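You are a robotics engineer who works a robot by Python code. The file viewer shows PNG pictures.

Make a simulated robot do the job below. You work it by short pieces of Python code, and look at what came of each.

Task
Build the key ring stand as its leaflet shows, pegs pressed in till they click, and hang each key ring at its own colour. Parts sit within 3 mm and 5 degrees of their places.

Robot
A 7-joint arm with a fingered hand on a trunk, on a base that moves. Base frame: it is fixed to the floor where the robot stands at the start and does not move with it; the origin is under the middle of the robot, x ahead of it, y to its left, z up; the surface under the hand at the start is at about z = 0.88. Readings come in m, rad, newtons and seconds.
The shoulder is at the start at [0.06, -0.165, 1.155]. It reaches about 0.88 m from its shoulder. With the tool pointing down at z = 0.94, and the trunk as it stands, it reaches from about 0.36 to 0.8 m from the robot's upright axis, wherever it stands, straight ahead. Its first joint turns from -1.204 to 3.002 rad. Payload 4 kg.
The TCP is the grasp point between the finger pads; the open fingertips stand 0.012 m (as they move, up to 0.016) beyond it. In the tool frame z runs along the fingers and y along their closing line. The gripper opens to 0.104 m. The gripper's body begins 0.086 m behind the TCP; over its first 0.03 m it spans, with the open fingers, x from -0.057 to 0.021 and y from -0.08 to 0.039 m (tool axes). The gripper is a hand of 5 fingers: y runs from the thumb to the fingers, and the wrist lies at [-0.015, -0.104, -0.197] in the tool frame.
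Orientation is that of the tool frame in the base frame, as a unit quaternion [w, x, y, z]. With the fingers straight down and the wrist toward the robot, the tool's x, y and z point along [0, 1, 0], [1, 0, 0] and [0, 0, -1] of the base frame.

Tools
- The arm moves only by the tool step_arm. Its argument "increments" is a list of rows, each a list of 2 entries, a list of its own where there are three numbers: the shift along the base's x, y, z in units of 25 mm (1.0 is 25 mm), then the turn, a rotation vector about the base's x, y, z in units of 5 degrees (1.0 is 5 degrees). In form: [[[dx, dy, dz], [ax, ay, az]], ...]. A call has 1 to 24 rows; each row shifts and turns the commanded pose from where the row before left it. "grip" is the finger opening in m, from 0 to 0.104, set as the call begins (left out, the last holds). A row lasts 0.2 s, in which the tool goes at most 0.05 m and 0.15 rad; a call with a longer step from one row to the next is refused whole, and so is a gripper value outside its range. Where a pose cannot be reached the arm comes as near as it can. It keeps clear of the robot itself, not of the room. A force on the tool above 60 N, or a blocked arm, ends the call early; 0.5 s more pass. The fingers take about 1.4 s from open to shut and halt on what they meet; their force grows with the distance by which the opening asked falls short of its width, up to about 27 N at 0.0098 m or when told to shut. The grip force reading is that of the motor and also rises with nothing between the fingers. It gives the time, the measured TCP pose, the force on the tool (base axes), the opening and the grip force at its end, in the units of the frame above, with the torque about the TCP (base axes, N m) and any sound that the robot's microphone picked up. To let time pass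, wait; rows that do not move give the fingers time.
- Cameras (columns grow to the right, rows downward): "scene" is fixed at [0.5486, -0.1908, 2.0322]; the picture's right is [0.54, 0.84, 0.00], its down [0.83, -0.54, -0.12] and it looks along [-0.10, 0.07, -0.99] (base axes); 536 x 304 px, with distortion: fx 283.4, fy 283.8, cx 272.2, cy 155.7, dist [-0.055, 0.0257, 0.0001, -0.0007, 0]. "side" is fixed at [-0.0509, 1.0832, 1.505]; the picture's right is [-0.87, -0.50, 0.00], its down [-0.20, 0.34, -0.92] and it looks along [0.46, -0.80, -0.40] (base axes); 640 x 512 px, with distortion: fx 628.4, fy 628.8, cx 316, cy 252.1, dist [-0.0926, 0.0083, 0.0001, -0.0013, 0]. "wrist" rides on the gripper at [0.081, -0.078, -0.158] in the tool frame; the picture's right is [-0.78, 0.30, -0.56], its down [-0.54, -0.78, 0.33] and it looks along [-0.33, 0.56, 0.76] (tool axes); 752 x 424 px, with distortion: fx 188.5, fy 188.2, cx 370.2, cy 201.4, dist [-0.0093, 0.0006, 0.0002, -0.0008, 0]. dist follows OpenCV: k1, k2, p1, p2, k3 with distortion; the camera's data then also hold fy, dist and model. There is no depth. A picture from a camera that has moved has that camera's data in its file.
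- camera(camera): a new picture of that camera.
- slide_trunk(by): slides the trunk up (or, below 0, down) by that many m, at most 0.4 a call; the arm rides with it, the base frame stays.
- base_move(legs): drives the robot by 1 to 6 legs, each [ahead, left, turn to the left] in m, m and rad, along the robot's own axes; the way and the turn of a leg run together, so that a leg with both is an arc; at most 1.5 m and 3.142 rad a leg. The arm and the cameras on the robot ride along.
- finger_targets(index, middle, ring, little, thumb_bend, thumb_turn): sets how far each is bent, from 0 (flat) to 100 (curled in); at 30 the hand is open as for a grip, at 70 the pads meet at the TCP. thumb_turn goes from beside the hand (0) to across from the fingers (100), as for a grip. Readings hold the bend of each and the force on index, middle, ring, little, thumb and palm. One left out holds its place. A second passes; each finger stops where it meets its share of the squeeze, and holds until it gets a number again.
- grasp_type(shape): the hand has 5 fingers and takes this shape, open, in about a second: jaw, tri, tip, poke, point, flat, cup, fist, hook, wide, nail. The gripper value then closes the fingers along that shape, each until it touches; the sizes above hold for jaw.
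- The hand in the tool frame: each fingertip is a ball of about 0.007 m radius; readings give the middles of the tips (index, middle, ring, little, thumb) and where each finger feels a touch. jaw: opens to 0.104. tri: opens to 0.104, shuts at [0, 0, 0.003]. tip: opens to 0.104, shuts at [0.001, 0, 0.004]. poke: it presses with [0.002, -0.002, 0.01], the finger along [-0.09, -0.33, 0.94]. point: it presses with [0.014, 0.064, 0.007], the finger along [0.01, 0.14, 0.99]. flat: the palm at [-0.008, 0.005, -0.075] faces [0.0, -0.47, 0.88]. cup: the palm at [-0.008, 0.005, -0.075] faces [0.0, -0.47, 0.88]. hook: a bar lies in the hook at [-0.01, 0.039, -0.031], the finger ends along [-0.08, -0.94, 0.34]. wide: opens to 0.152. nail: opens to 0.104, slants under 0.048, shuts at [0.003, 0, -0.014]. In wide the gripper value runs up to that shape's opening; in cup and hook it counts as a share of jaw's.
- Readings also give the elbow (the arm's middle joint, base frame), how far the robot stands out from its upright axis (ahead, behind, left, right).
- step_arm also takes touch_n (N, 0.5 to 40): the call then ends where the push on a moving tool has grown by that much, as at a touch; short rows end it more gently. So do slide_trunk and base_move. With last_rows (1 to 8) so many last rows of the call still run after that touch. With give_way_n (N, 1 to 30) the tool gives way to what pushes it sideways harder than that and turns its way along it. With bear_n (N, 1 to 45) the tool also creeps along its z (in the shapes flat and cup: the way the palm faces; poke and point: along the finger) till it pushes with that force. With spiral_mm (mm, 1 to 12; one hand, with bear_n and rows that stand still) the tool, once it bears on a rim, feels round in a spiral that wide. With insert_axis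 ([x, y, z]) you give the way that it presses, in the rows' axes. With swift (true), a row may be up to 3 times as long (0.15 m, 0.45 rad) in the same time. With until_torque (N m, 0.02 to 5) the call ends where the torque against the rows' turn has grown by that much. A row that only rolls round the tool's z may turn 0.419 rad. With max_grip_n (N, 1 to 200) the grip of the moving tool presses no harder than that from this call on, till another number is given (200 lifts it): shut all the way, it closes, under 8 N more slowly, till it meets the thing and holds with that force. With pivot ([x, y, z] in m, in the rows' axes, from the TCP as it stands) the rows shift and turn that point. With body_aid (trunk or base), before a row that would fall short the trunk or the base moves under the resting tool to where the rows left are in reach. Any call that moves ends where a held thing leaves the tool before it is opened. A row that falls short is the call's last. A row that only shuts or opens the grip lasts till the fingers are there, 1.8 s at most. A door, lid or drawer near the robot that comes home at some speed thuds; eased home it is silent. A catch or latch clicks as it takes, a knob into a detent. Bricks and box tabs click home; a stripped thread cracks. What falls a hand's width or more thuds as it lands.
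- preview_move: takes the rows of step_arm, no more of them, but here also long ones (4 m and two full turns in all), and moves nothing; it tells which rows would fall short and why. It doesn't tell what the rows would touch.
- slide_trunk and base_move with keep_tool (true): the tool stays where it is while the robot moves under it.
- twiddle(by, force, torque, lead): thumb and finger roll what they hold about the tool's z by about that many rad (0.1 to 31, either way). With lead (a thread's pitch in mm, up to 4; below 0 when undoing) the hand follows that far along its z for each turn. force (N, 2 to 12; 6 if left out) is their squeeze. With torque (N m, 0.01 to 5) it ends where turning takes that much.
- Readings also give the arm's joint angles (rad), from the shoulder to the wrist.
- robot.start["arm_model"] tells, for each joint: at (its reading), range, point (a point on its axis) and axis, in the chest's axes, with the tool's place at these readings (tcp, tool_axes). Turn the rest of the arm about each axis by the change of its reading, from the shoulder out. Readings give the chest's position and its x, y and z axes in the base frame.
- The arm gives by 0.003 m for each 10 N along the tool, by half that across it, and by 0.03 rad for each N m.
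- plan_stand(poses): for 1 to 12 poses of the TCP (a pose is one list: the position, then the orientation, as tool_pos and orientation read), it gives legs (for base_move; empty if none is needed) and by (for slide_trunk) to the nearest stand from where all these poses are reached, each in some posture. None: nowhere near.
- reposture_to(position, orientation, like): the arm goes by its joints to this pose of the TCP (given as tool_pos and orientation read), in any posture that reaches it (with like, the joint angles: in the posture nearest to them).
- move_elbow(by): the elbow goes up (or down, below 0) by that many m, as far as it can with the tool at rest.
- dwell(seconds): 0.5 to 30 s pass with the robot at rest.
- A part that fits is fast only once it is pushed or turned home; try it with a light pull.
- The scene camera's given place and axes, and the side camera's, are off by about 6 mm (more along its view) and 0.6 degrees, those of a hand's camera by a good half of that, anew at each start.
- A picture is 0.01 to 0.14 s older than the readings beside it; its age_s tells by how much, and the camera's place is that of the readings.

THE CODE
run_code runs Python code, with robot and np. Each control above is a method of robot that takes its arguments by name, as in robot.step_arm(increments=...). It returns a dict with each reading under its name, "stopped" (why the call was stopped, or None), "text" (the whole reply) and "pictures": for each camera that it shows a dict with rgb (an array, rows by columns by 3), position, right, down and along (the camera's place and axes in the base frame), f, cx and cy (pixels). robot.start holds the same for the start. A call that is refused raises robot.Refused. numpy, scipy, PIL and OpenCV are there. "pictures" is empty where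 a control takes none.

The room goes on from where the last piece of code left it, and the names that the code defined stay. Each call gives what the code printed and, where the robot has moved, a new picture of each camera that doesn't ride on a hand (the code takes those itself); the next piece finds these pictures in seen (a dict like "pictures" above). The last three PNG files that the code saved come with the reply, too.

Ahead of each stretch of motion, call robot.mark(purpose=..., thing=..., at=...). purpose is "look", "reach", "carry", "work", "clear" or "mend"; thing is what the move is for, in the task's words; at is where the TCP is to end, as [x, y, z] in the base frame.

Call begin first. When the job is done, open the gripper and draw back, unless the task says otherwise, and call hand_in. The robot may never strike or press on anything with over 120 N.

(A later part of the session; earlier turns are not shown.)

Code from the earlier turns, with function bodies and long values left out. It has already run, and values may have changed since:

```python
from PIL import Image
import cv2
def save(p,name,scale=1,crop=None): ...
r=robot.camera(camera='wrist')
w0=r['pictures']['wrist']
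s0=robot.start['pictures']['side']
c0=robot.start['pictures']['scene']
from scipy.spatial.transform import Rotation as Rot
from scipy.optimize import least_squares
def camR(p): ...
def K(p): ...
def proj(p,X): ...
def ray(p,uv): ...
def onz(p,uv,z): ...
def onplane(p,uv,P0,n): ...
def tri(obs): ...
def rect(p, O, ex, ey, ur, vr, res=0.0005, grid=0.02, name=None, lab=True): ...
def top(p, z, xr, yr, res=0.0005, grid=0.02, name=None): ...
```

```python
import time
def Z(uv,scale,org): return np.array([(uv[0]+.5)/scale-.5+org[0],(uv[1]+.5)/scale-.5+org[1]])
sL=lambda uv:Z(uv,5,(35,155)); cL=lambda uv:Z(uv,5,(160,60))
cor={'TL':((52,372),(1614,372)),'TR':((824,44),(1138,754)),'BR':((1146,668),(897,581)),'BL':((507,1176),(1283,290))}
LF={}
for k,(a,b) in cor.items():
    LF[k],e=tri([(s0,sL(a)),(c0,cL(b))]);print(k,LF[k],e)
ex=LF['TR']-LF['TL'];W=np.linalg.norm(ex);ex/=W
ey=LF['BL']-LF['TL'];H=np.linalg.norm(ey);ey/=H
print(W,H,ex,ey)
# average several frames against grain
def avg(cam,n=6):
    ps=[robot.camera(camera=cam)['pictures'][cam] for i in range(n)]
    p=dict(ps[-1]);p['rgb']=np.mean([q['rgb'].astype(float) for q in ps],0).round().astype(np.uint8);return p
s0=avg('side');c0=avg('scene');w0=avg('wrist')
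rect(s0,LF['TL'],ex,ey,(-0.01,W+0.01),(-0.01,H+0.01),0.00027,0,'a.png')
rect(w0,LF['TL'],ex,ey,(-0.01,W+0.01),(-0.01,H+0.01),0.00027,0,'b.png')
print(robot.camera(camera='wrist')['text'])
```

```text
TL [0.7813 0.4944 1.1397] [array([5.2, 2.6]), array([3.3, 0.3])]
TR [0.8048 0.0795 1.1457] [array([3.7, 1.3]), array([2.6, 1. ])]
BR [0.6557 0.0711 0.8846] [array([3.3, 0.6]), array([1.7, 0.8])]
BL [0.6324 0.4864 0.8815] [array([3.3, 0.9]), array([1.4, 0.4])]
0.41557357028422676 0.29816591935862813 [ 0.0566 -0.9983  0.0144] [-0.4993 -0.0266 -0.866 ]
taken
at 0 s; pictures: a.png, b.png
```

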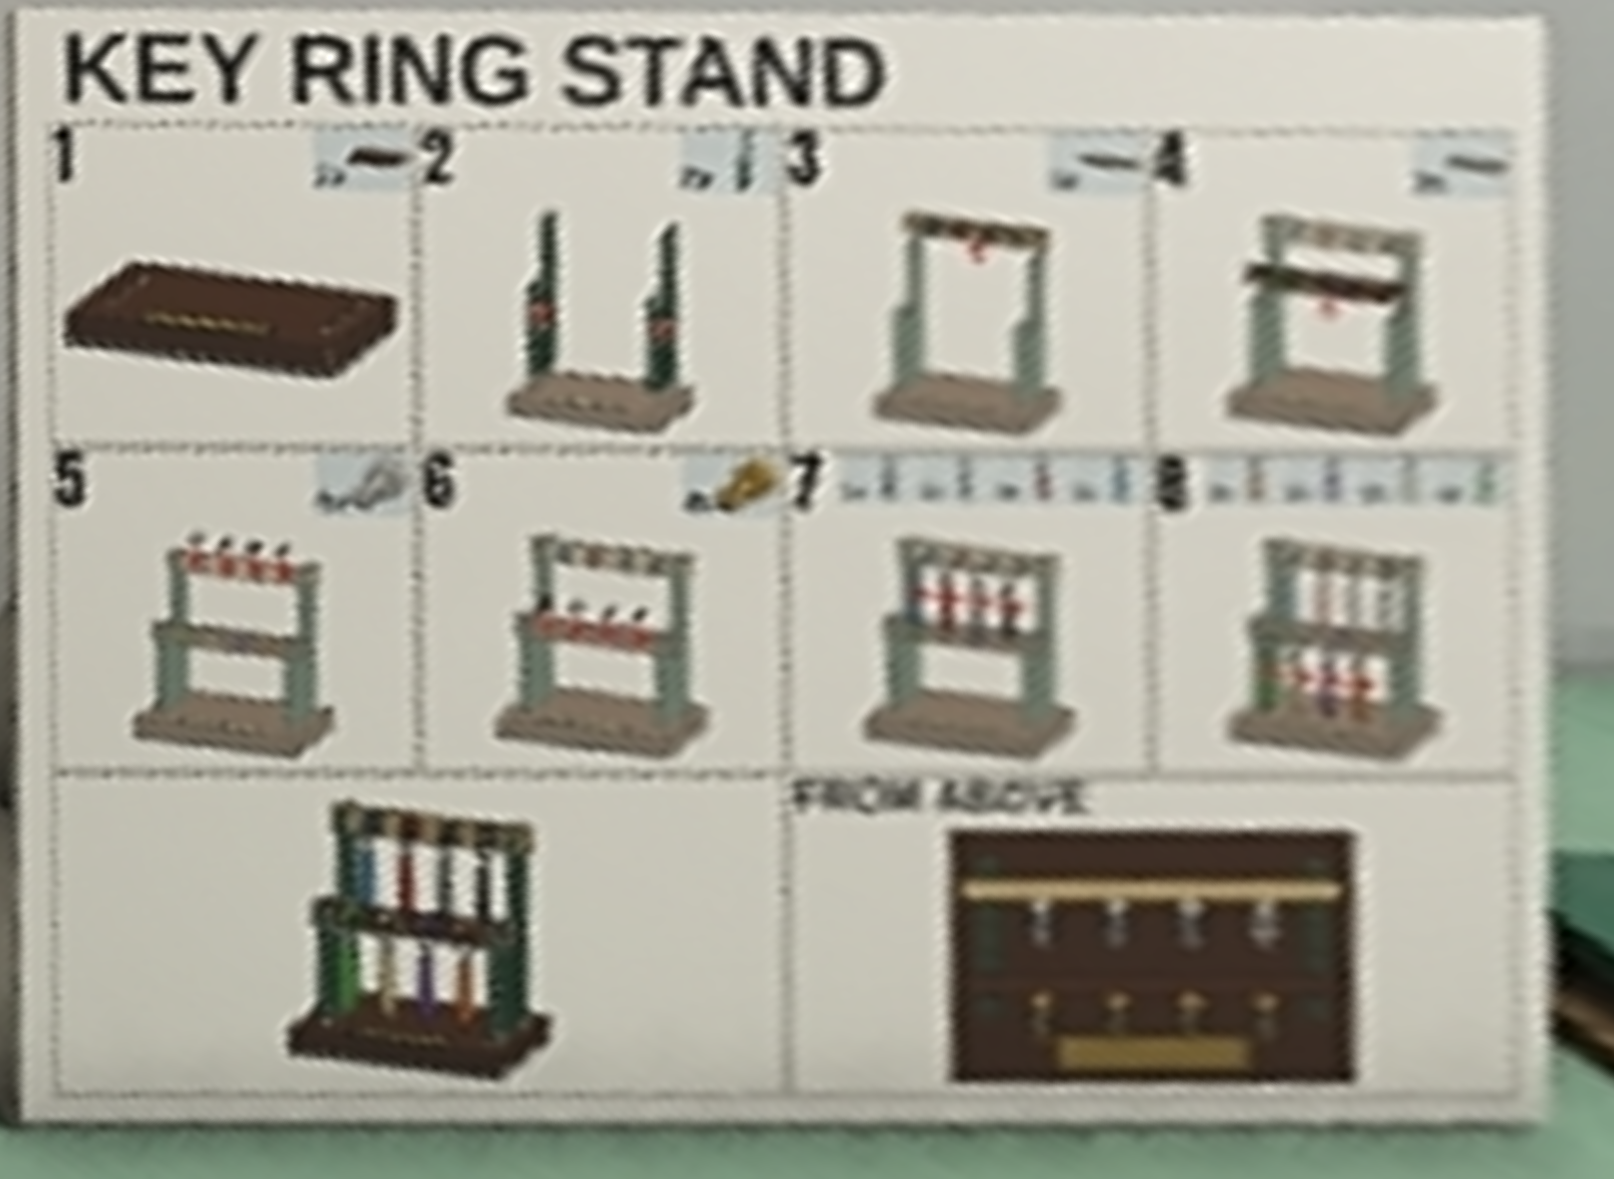

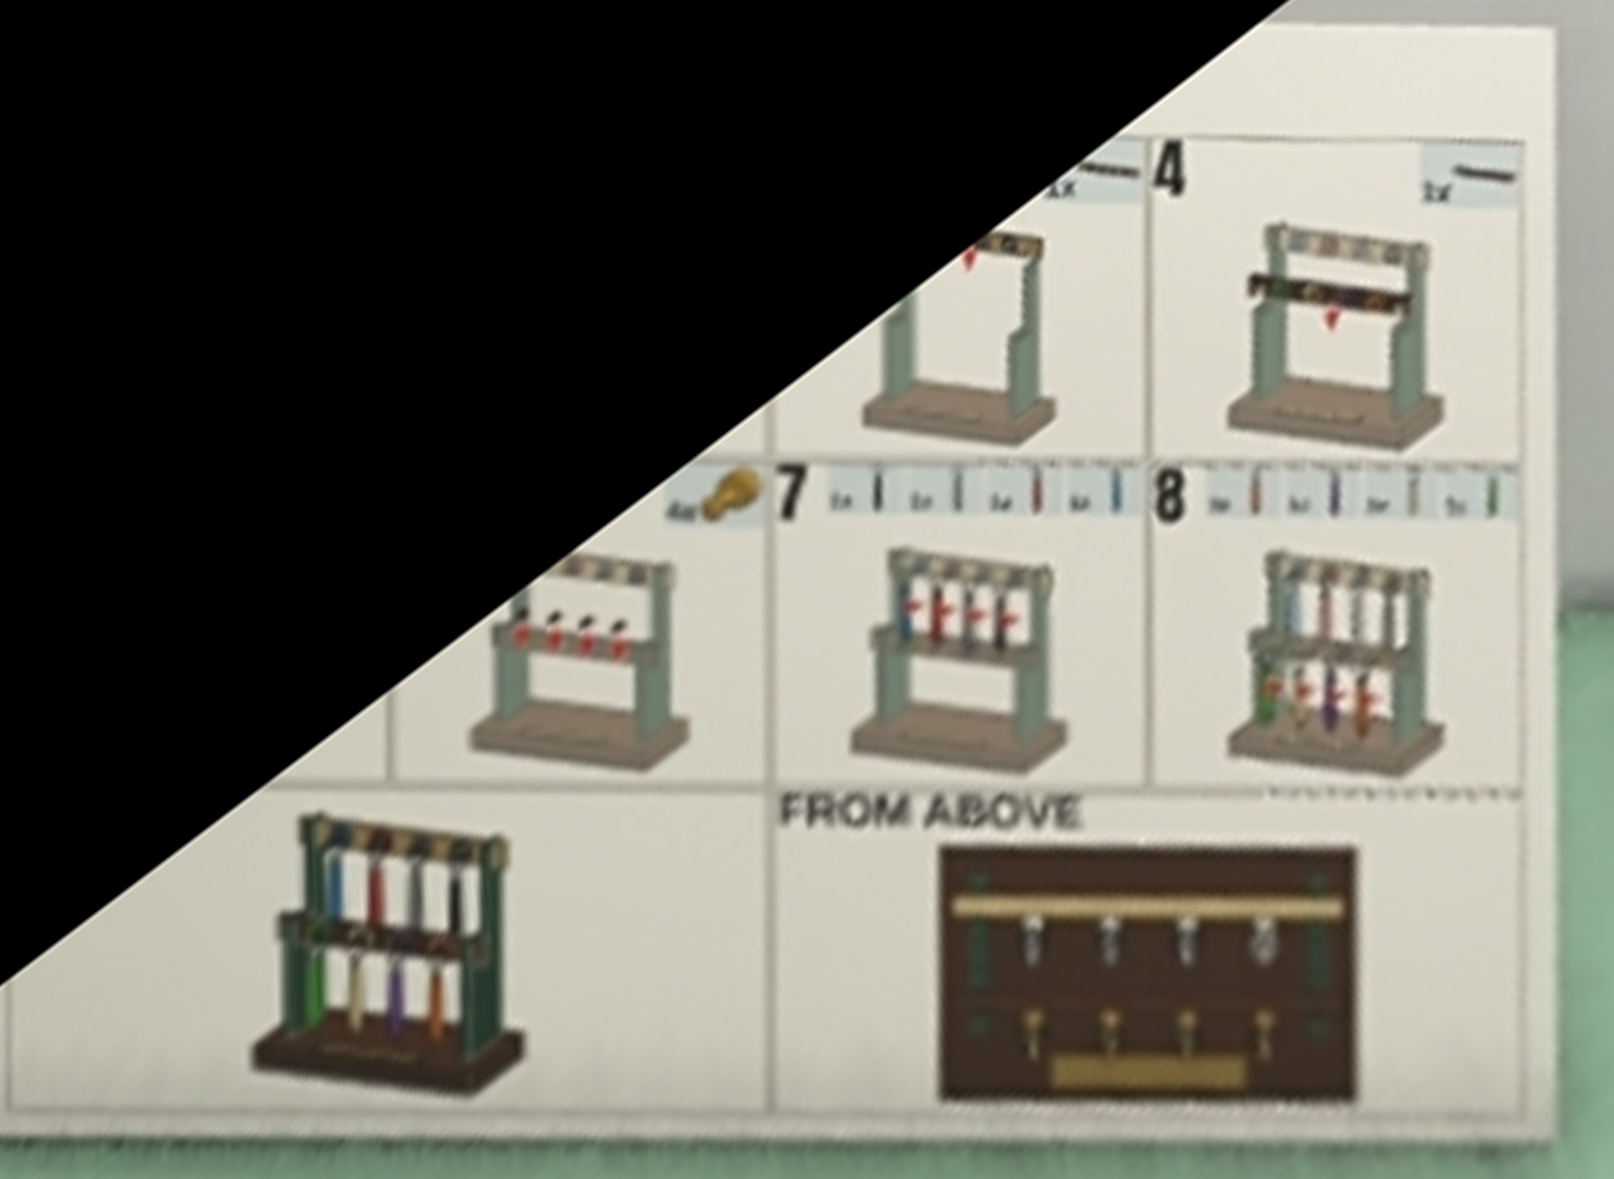

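```python
def zoom(p,crop,scale,name=None,pts=None,step=10,gamma=1.0):
    a=p['rgb'][crop[1]:crop[3],crop[0]:crop[2]]
    if gamma!=1: a=(255*(a/255.)**gamma).astype(np.uint8)
    a=cv2.resize(a,None,fx=scale,fy=scale,interpolation=cv2.INTER_CUBIC)
    f=lambda uv:(int(round((uv[0]-crop[0]+.5)*scale-.5)),int(round((uv[1]-crop[1]+.5)*scale-.5)))
    if step:
        for u in range(-(-crop[0]//step)*step,crop[2],step):
            c=f((u,0))[0];cv2.line(a,(c,0),(c,8),(255,255,0),1);cv2.putText(a,str(u),(c-12,20),0,0.4,(255,255,0),1)
        for v in range(-(-crop[1]//step)*step,crop[3],step):
            c=f((0,v))[1];cv2.line(a,(0,c),(8,c),(255,255,0),1);cv2.putText(a,str(v),(10,c+4),0,0.4,(255,255,0),1)
    if pts is not None:
        for uv in pts: cv2.drawMarker(a,f(uv),(255,0,255),cv2.MARKER_CROSS,9,1)
    if name: Image.fromarray(a).save(name)
    return a
zoom(c0,(175,135,350,290),10,'a.png')
zoom(c0,(290,85,420,185),12,'b.png')
zoom(w0,(0,100,310,330),6,'c.png')
```

```text
at 0 s; pictures: a.png, b.png, c.png
```

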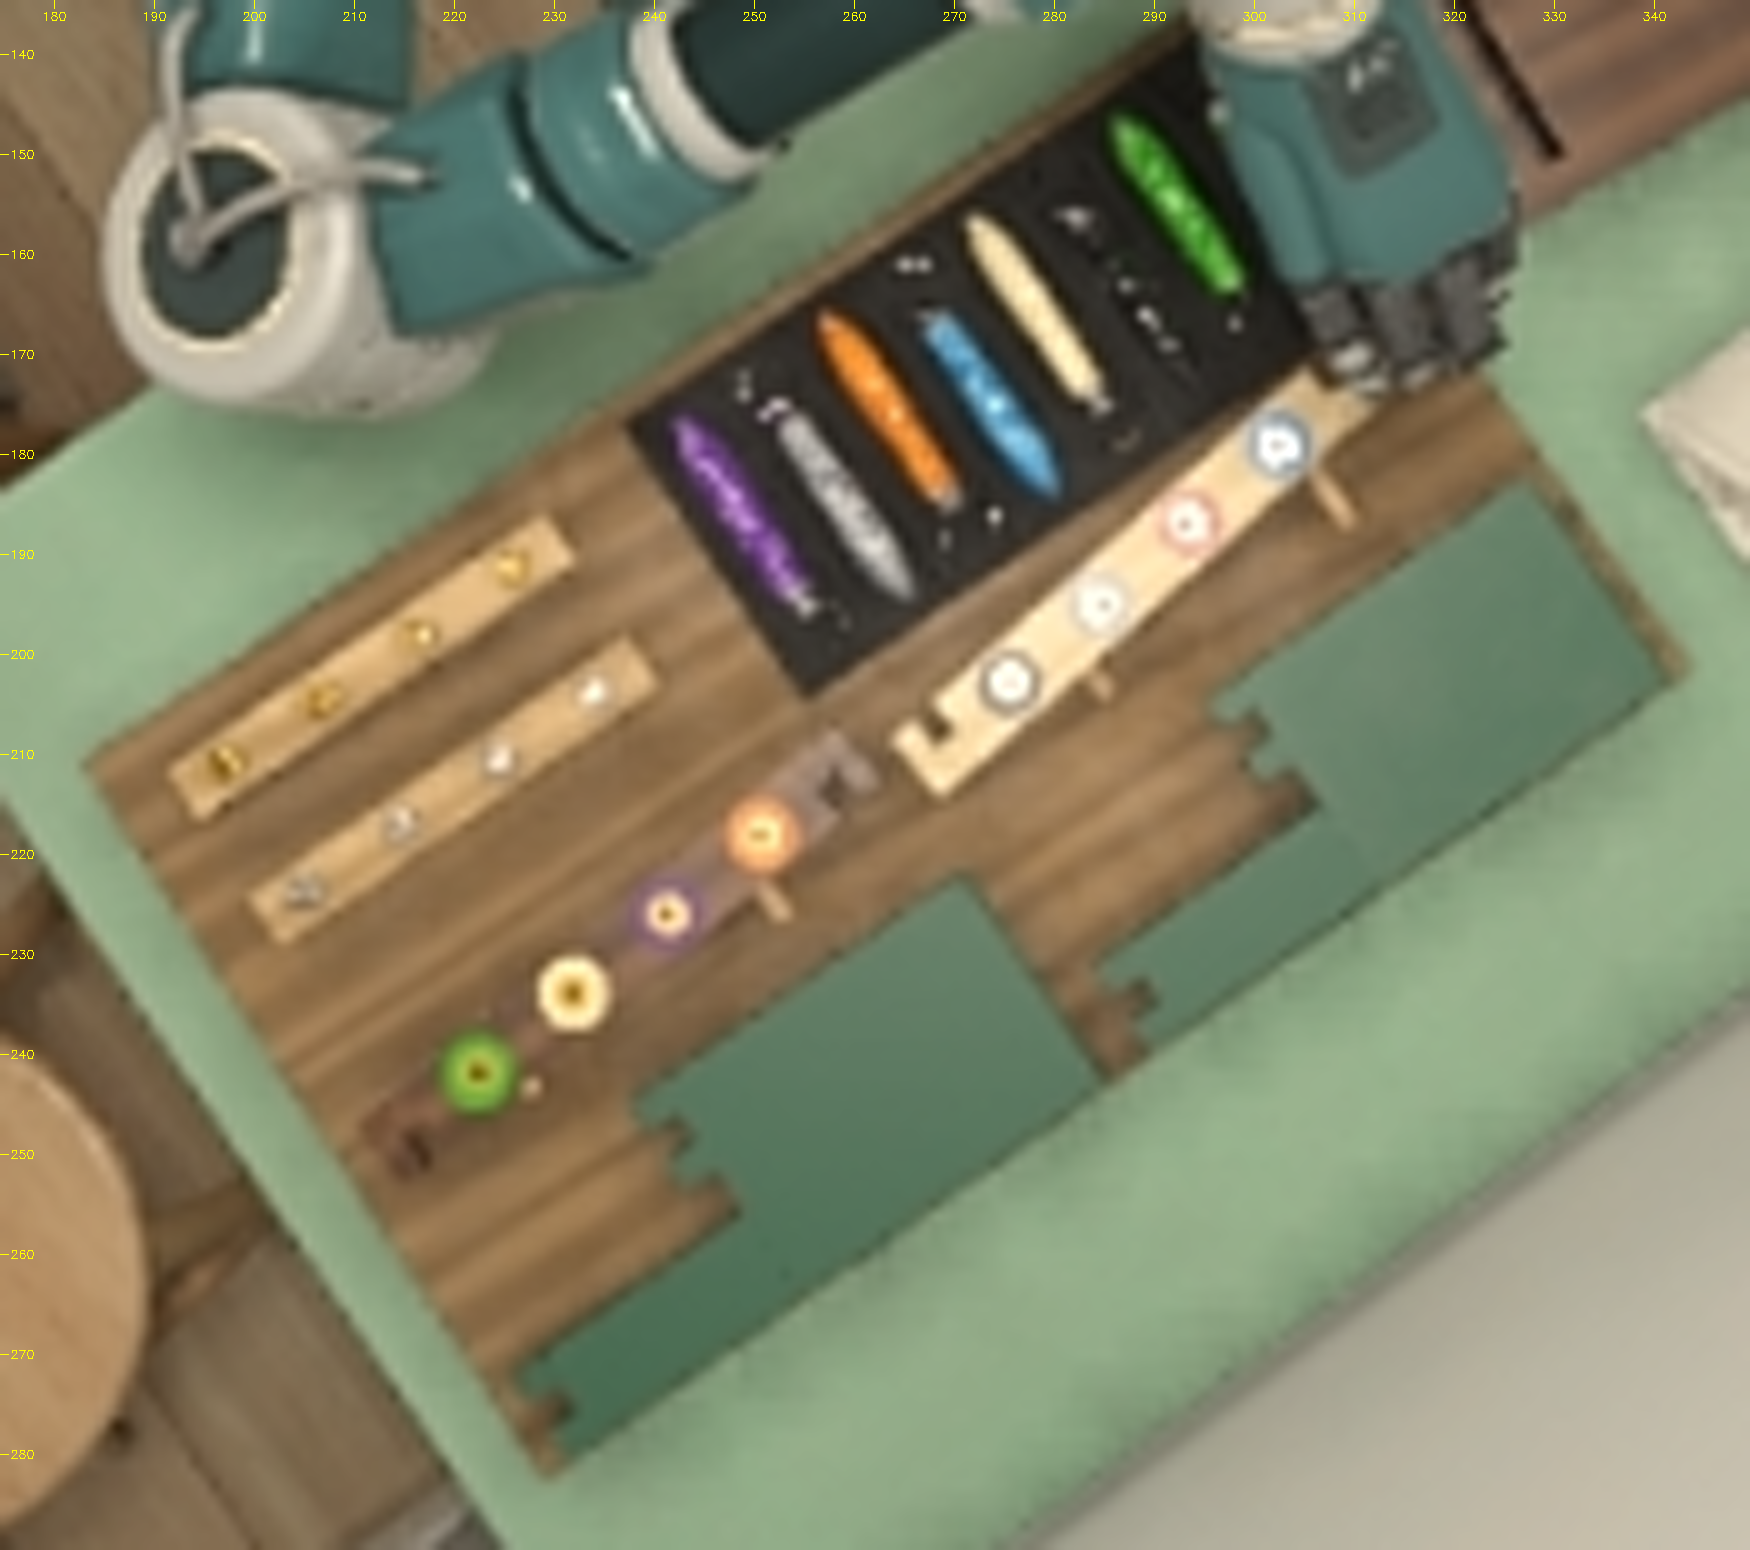

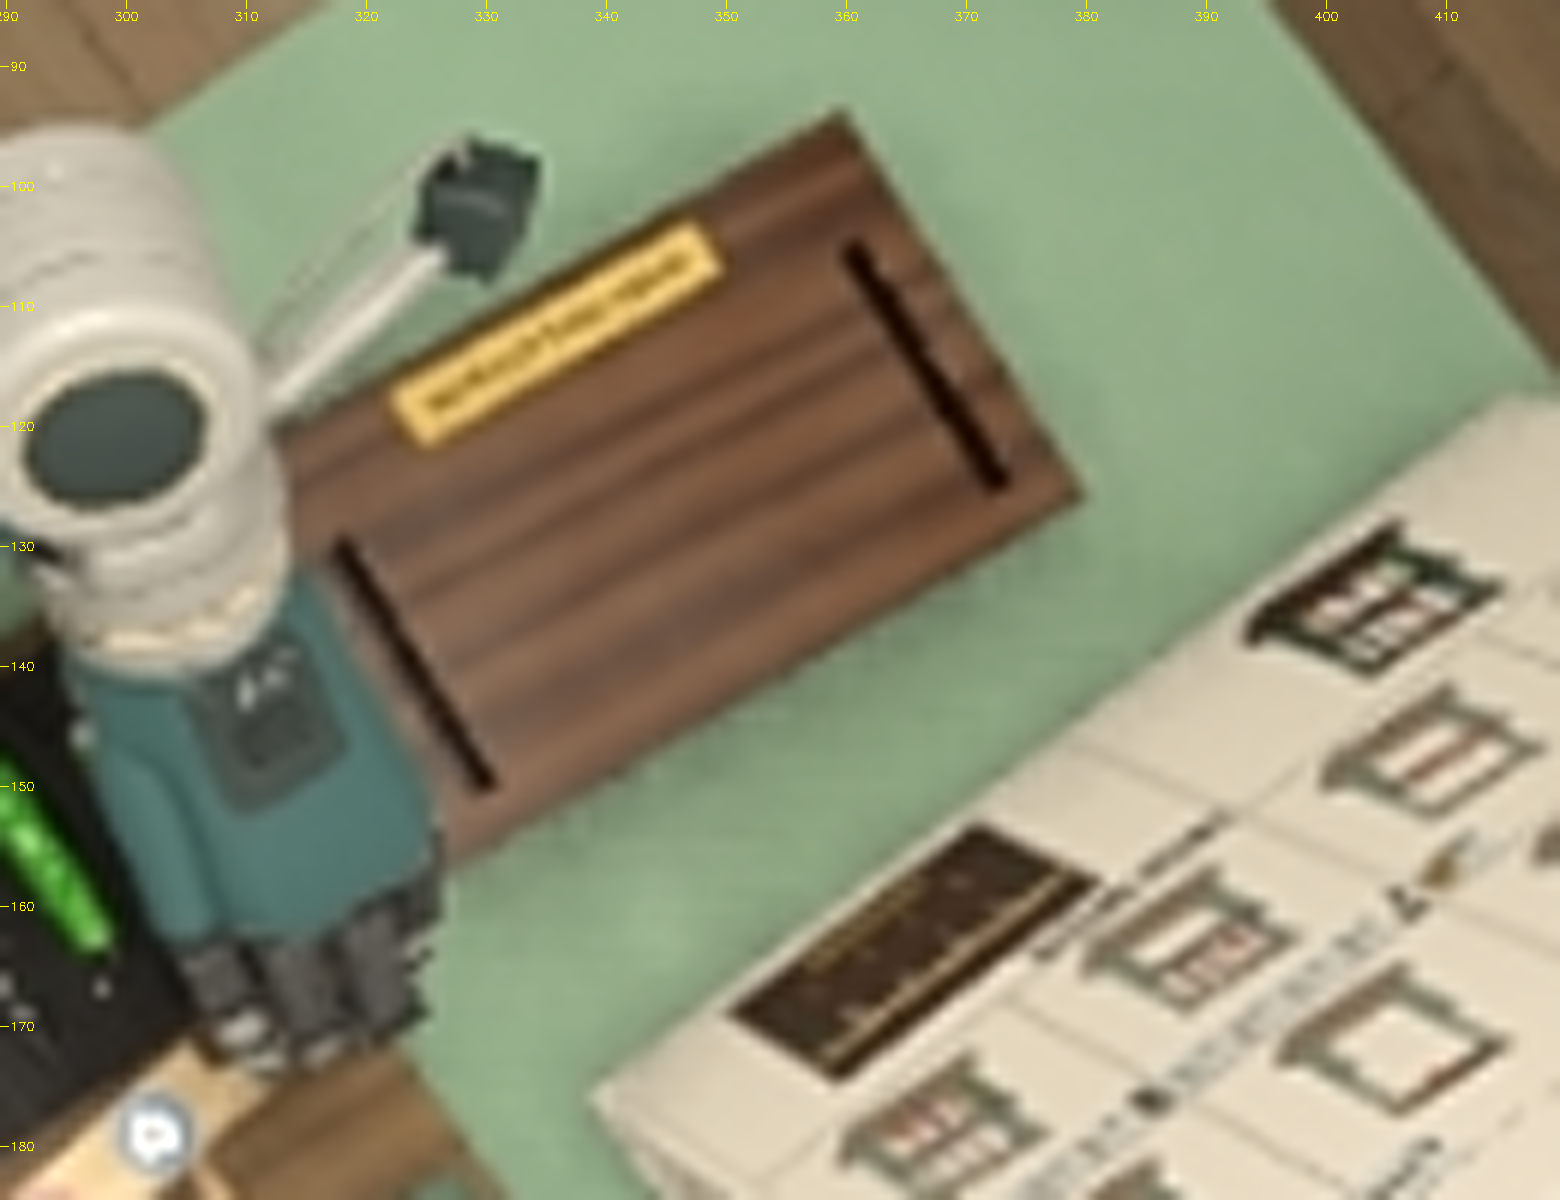

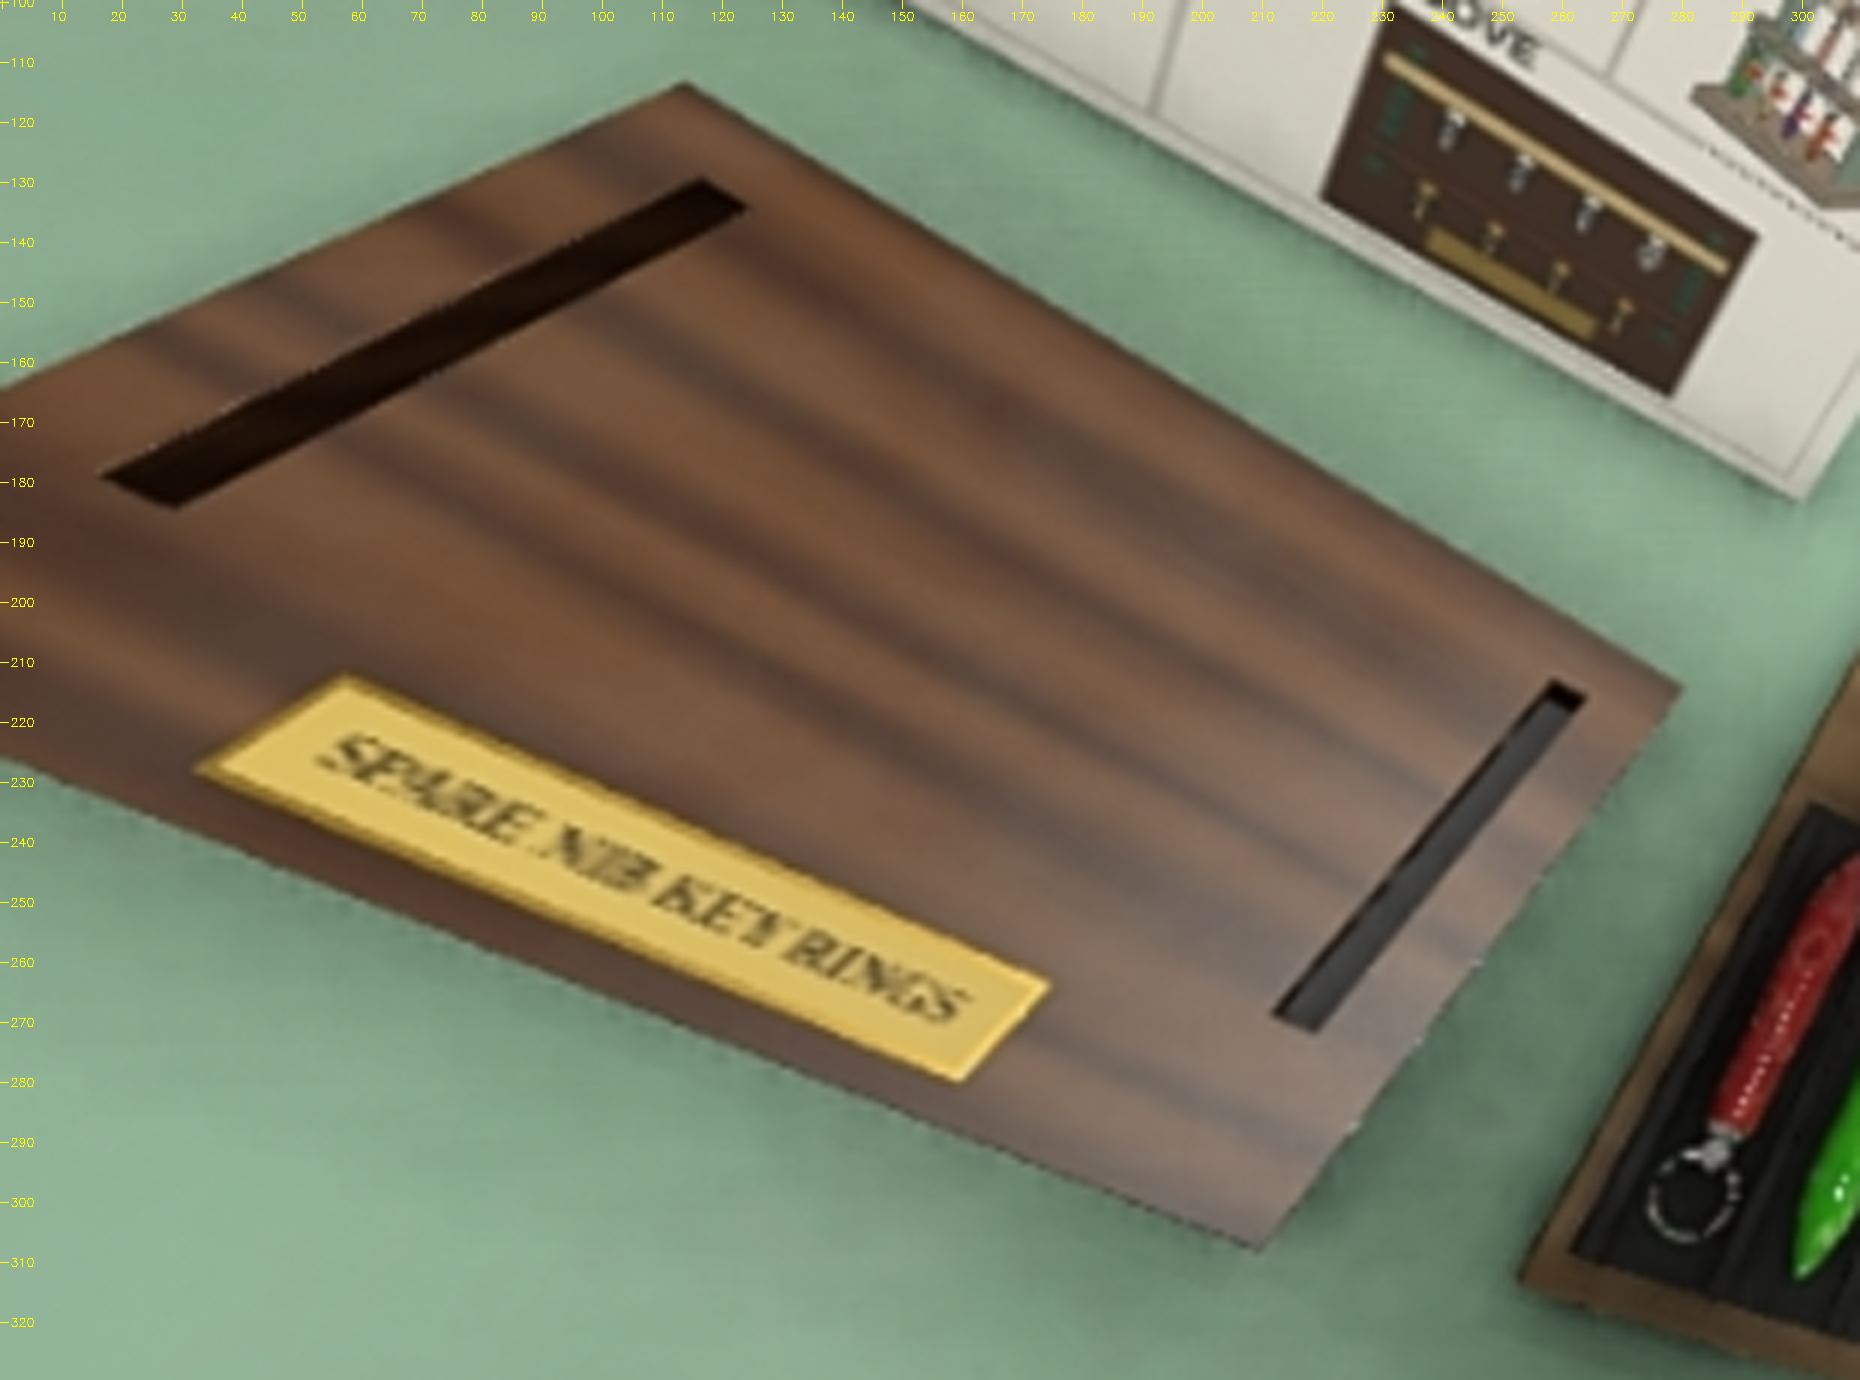

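```python
cA=lambda uv:Z(uv,10,(175,135)); cB=lambda uv:Z(uv,12,(290,85)); wC=lambda uv:Z(uv,6,(0,100)); wD=lambda uv:Z(uv,7,(245,150)); wE=lambda uv:Z(uv,5,(0,0)); sA=lambda uv:Z(uv,6,(215,185))
mid=lambda a,b:(np.array(a)+np.array(b))/2
OBS={ # name: {view: uv}
'blue':{'c':cA((1277,443)),'s':sA((644,464)),'w0':wD((690,627))},
'red':{'c':cA((1187,524)),'s':sA((686,417)),'w0':wD((821,677))},
'grey':{'c':cA((1100,603)),'s':sA((725,373))},
'black':{'c':cA((1010,682)),'s':sA((764,329))},
'orange':{'c':cA((762,834)),'s':sA((890,245))},
'purple':{'c':cA((667,913)),'s':sA((925,211)),'w0':wD((1355,935))},
'cream':{'c':cA((573,993)),'s':sA((957,177))},
'green':{'c':cA((478,1072)),'s':sA((989,145))},
'p1nb':{'c':cA((1520,480)),'s':sA((392,515)),'w0':wD((556,322))},
'p1fb':{'c':cA((1668,686)),'w0':wD((672,108))},
'p1st':{'c':cA((1206,703)),'s':sA((591,366)),'w0':wD((943,555))},
'p2nb':{'c':cA((965,872)),'s':sA((716,273))},
'p2fb':{'c':cA((1107,1078)),'s':sA((521,237))},
'p2st':{'c':cA((631,1104)),'s':sA((868,160))},
'p2tn':{'c':cA((512,1380)),'s':sA((836,82))},
'trFR':{'c':cA((82,768)),'s':sA((1419,205)),'w0':wD((1558,1590))},
'trBL':{'c':cA((1694,672)),'w0':wD((628,100))},
'trFL':{'s':sA((950,700)),'w0':wC((1520,1276))},
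'brBL':{'c':cA((577,560)),'s':sA((1176,321)),'w0':wD((1205,1316))},
'brFL':{'c':cA((545,512)),'s':sA((1228,330)),'w0':wD((1197,1392))},
'brFR':{'c':cA((165,772)),'s':sA((1357,200)),'w0':wD((1537,1505))},
'siBL':{'c':cA((661,684)),'s':sA((1046,296)),'w0':wD((1228,1110))},
'siFL':{'c':cA((628,636)),'s':sA((1097,305)),'w0':wD((1220,1182))},
'siFR':{'c':cA((247,898)),'s':sA((1232,177)),'w0':wD((1540,1317))},
'bFL':{'c':cB((843,106)),'s':sA((475,1090))},
'bBL':{'c':cB((1086,497)),'s':sA((32,932)),'w0':wC((685,82))},
'bBR':{'s':sA((512,603)),'w0':wC((1683,688))},
'bFR':{'s':sA((905,722)),'w0':wC((1260,1253))},
'lFL':{'c':cB((696,218)),'s':sA((580,970)),'w0':wC((192,769))},
'lBL':{'c':cB((725,269)),'s':sA((520,945)),'w0':wC((345,672))},
'lBR':{'c':cB((425,452)),'s':sA((733,777)),'w0':wC((1052,986))},
'lFR':{'c':cB((388,402)),'s':sA((783,795)),'w0':wC((962,1083))},
'sLF':{'c':cB((851,242)),'s':sA((401,1006)),'w0':wC(mid((100,477),(175,510)))},
'sLB':{'c':cB((1000,488)),'s':sA((128,909)),'w0':wC(mid((748,208),(703,177)))},
'sRF':{'c':cB((340,538)),'s':sA((760,715)),'w0':wC(mid((1271,1014),(1313,1033)))},
'sRB':{'c':cB((488,789)),'s':sA((511,641)),'w0':wC(mid((1587,697),(1553,679)))},
'fTL':{'s':sL((52,372)),'c':cL((1614,372))},
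'fTR':{'s':sL((824,44)),'c':cL((1138,754)),'w0':wE((1945,222))},
'fBR':{'s':sL((1146,668)),'c':cL((897,581)),'w0':wE((1502,917))},
'fBL':{'s':sL((507,1176)),'w0':wE((112,145))},
}
def adj(p,d):
    q=dict(p);R=camR(p)@Rot.from_rotvec(d[3:]).as_matrix().T
    q['right'],q['down'],q['along']=R;q['position']=p['position']+d[:3];return q
V={'c':c0,'s':s0,'w0':w0}
names=list(OBS)
X0=np.array([tri([(V[v],uv) for v,uv in OBS[n].items()])[0] for n in names])
sig={'c':[.006]*3+[.008]*3,'s':[.006]*3+[.008]*3,'w0':[.003]*3+[.005]*3}
flat=[['blue','red','grey','black','orange','purple','cream','green'],['p1nb','p1fb','p1st','p2nb','p2fb','p2st','p2tn'],['trFR','trBL','trFL'],['brBL','brFL','brFR','siBL','siFL','siFR'],['bFL','bBL','bBR','bFR','sLF','sLB','sRF','sRB']]
def res(x):
    cs={v:adj(V[v],x[6*i:6*i+6]) for i,v in enumerate(V)};X=x[18:].reshape(-1,3);o=[]
    for i,v in enumerate(V): o+=list(x[6*i:6*i+6]/sig[v])
    for n,P in zip(names,X):
        for v,uv in OBS[n].items(): o+=list((proj(cs[v],P)-uv)/0.35)
    for g in flat:
        z=np.array([X[names.index(n),2] for n in g]);o+=list((z-z.mean())/0.0004)
    return np.array(o)
sol=least_squares(res,np.r_[np.zeros(18),X0.ravel()],loss='soft_l1')
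print(sol.x[:18].reshape(3,6))
CS={v:adj(V[v],sol.x[6*i:6*i+6]) for i,v in enumerate(V)}
PT=dict(zip(names,sol.x[18:].reshape(-1,3)))
for n in names: print(n,PT[n],[(v,np.round(proj(CS[v],PT[n])-uv,1).tolist()) for v,uv in OBS[n].items()])
```

```text
[[-0.0003  0.0014  0.0061  0.0076 -0.0056  0.0068]
 [ 0.0031 -0.0023  0.0024  0.0018  0.0043 -0.0043]
 [-0.0006  0.0002 -0.002  -0.0015 -0.0022  0.0006]]
blue [ 0.5832 -0.0565  0.9134] [('c', [0.2, 0.1]), ('s', [0.1, 0.1]), ('w0', [0.0, 0.0])]
red [ 0.5905 -0.1034  0.9134] [('c', [0.3, -0.1]), ('s', [0.2, 0.0]), ('w0', [0.1, -0.1])]
grey [ 0.5981 -0.1499  0.9134] [('c', [0.2, 0.1]), ('s', [0.1, -0.0])]
black [ 0.6051 -0.197   0.9135] [('c', [0.1, 0.2]), ('s', [0.1, 0.2])]
orange [ 0.6021 -0.31    0.9135] [('c', [0.1, 0.2]), ('s', [0.1, 0.1])]
purple [ 0.6075 -0.3573  0.9134] [('c', [0.1, 0.1]), ('s', [0.2, -0.1]), ('w0', [-0.1, -0.1])]
cream [ 0.6137 -0.4041  0.9134] [('c', [0.1, 0.0]), ('s', [0.1, -0.1])]
green [ 0.6192 -0.4512  0.9134] [('c', [0.0, -0.0]), ('s', [0.0, -0.1])]
p1nb [0.6478 0.0211 0.9096] [('c', [0.9, -0.5]), ('s', [-0.2, -0.4]), ('w0', [0.1, 0.6])]
p1fb [0.7466 0.0233 0.9097] [('c', [0.4, -0.3]), ('w0', [0.2, 0.1])]
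p1st [ 0.6529 -0.1352  0.9097] [('c', [0.2, -0.2]), ('s', [-0.3, 0.1]), ('w0', [0.3, 0.4])]
p2nb [ 0.6569 -0.2515  0.9097] [('c', [0.0, 0.0]), ('s', [0.0, 0.0])]
p2fb [ 0.7525 -0.2475  0.9096] [('c', [-0.1, -0.1]), ('s', [-0.1, -0.2])]
p2st [ 0.6616 -0.409   0.9098] [('c', [-0.1, 0.1]), ('s', [-0.0, 0.4])]
p2tn [ 0.7251 -0.5029  0.9098] [('c', [-0.1, 0.0]), ('s', [-0.1, 0.3])]
trFR [ 0.4329 -0.526   0.8943] [('c', [0.0, -0.6]), ('s', [0.0, 0.0]), ('w0', [0.4, -0.1])]
trBL [0.7503 0.0364 0.8944] [('c', [0.0, -0.1]), ('w0', [0.1, -0.0])]
trFL [0.4164 0.0258 0.8945] [('s', [0.1, 0.2]), ('w0', [0.0, -0.1])]
brBL [ 0.4704 -0.3167  0.9029] [('c', [-0.2, -0.2]), ('s', [0.2, -0.0]), ('w0', [-0.1, -0.4])]
brFL [ 0.4489 -0.3179  0.9029] [('c', [-0.1, 0.2]), ('s', [-0.3, -0.1]), ('w0', [-0.2, 0.2])]
brFR [ 0.4544 -0.4974  0.9028] [('c', [0.0, -0.1]), ('s', [-0.2, -0.3]), ('w0', [0.0, 0.1])]
siBL [ 0.5304 -0.3143  0.9029] [('c', [-0.2, -0.0]), ('s', [-0.2, -0.0]), ('w0', [-0.1, 0.1])]
siFL [ 0.5078 -0.3154  0.9029] [('c', [-0.1, 0.1]), ('s', [-0.4, 0.0]), ('w0', [-0.1, 0.3])]
siFR [ 0.5137 -0.4957  0.9029] [('c', [-0.1, -0.0]), ('s', [0.3, -0.1]), ('w0', [-0.1, -0.3])]
bFL [0.4173 0.3368 0.9164] [('c', [-0.2, 0.1]), ('s', [-0.0, 0.1])]
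bBL [0.5756 0.3306 0.9161] [('c', [0.2, -0.0]), ('s', [-0.0, -0.4]), ('w0', [-0.1, 0.1])]
bBR [0.5638 0.0739 0.9163] [('s', [-0.2, -0.0]), ('w0', [-0.0, 0.2])]
bFR [0.4066 0.0802 0.9161] [('s', [0.9, -0.7]), ('w0', [-0.1, -0.3])]
lFL [0.4229 0.2697 0.9173] [('c', [-0.3, 0.1]), ('s', [-0.2, -0.0]), ('w0', [-0.0, 0.1])]
lBL [0.4443 0.2683 0.9185] [('c', [0.0, 0.3]), ('s', [-0.3, -0.1]), ('w0', [-0.0, 0.2])]
lBR [0.4386 0.146  0.917 ] [('c', [-0.4, -0.5]), ('s', [-0.4, -0.0]), ('w0', [0.0, 0.1])]
lFR [0.4177 0.1468 0.9166] [('c', [-0.0, -0.6]), ('s', [0.8, 0.0]), ('w0', [0.0, -0.3])]
sLF [0.458  0.3109 0.9164] [('c', [-0.3, 0.1]), ('s', [-0.0, 0.1]), ('w0', [-0.0, -0.0])]
sLB [0.5575 0.3069 0.9163] [('c', [0.3, 0.1]), ('s', [0.1, 0.1]), ('w0', [0.0, 0.0])]
sRF [0.4491 0.1036 0.9164] [('c', [-0.5, 0.1]), ('s', [0.5, 0.2]), ('w0', [-0.0, -0.4])]
sRB [0.5484 0.0992 0.9164] [('c', [-0.1, 0.2]), ('s', [0.1, 0.1]), ('w0', [-0.0, -0.1])]
fTL [0.7765 0.5004 1.1465] [('s', [0.1, 0.1]), ('c', [0.2, 0.0])]
fTR [0.8023 0.0857 1.1478] [('s', [-0.0, 0.2]), ('c', [-0.3, 0.0]), ('w0', [0.1, -0.1])]
fBR [0.6544 0.0772 0.888 ] [('s', [-0.4, -0.3]), ('c', [-0.3, 0.3]), ('w0', [-0.4, 0.3])]
fBL [0.6271 0.4919 0.8888] [('s', [0.0, 0.0]), ('w0', [0.0, -0.0])]
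at 0 s; pictures: none, as the robot has not moved
```

```python
a=top(CS['w0'],0.9163,(0.39,0.59),(0.06,0.35),0.00016,0.01,'a.png')
b=top(CS['c'],0.9097,(0.56,0.78),(-0.53,0.05),0.0003,0.01)
c=top(CS['s'],0.9097,(0.56,0.78),(-0.53,0.05),0.0003,0.01)
Image.fromarray(np.vstack([b,c])).save('b.png')
top(CS['w0'],0.9097,(0.56,0.78),(-0.26,0.05),0.00018,0.01,'c.png')
```

```text
at 0 s; pictures: a.png, b.png, c.png
```

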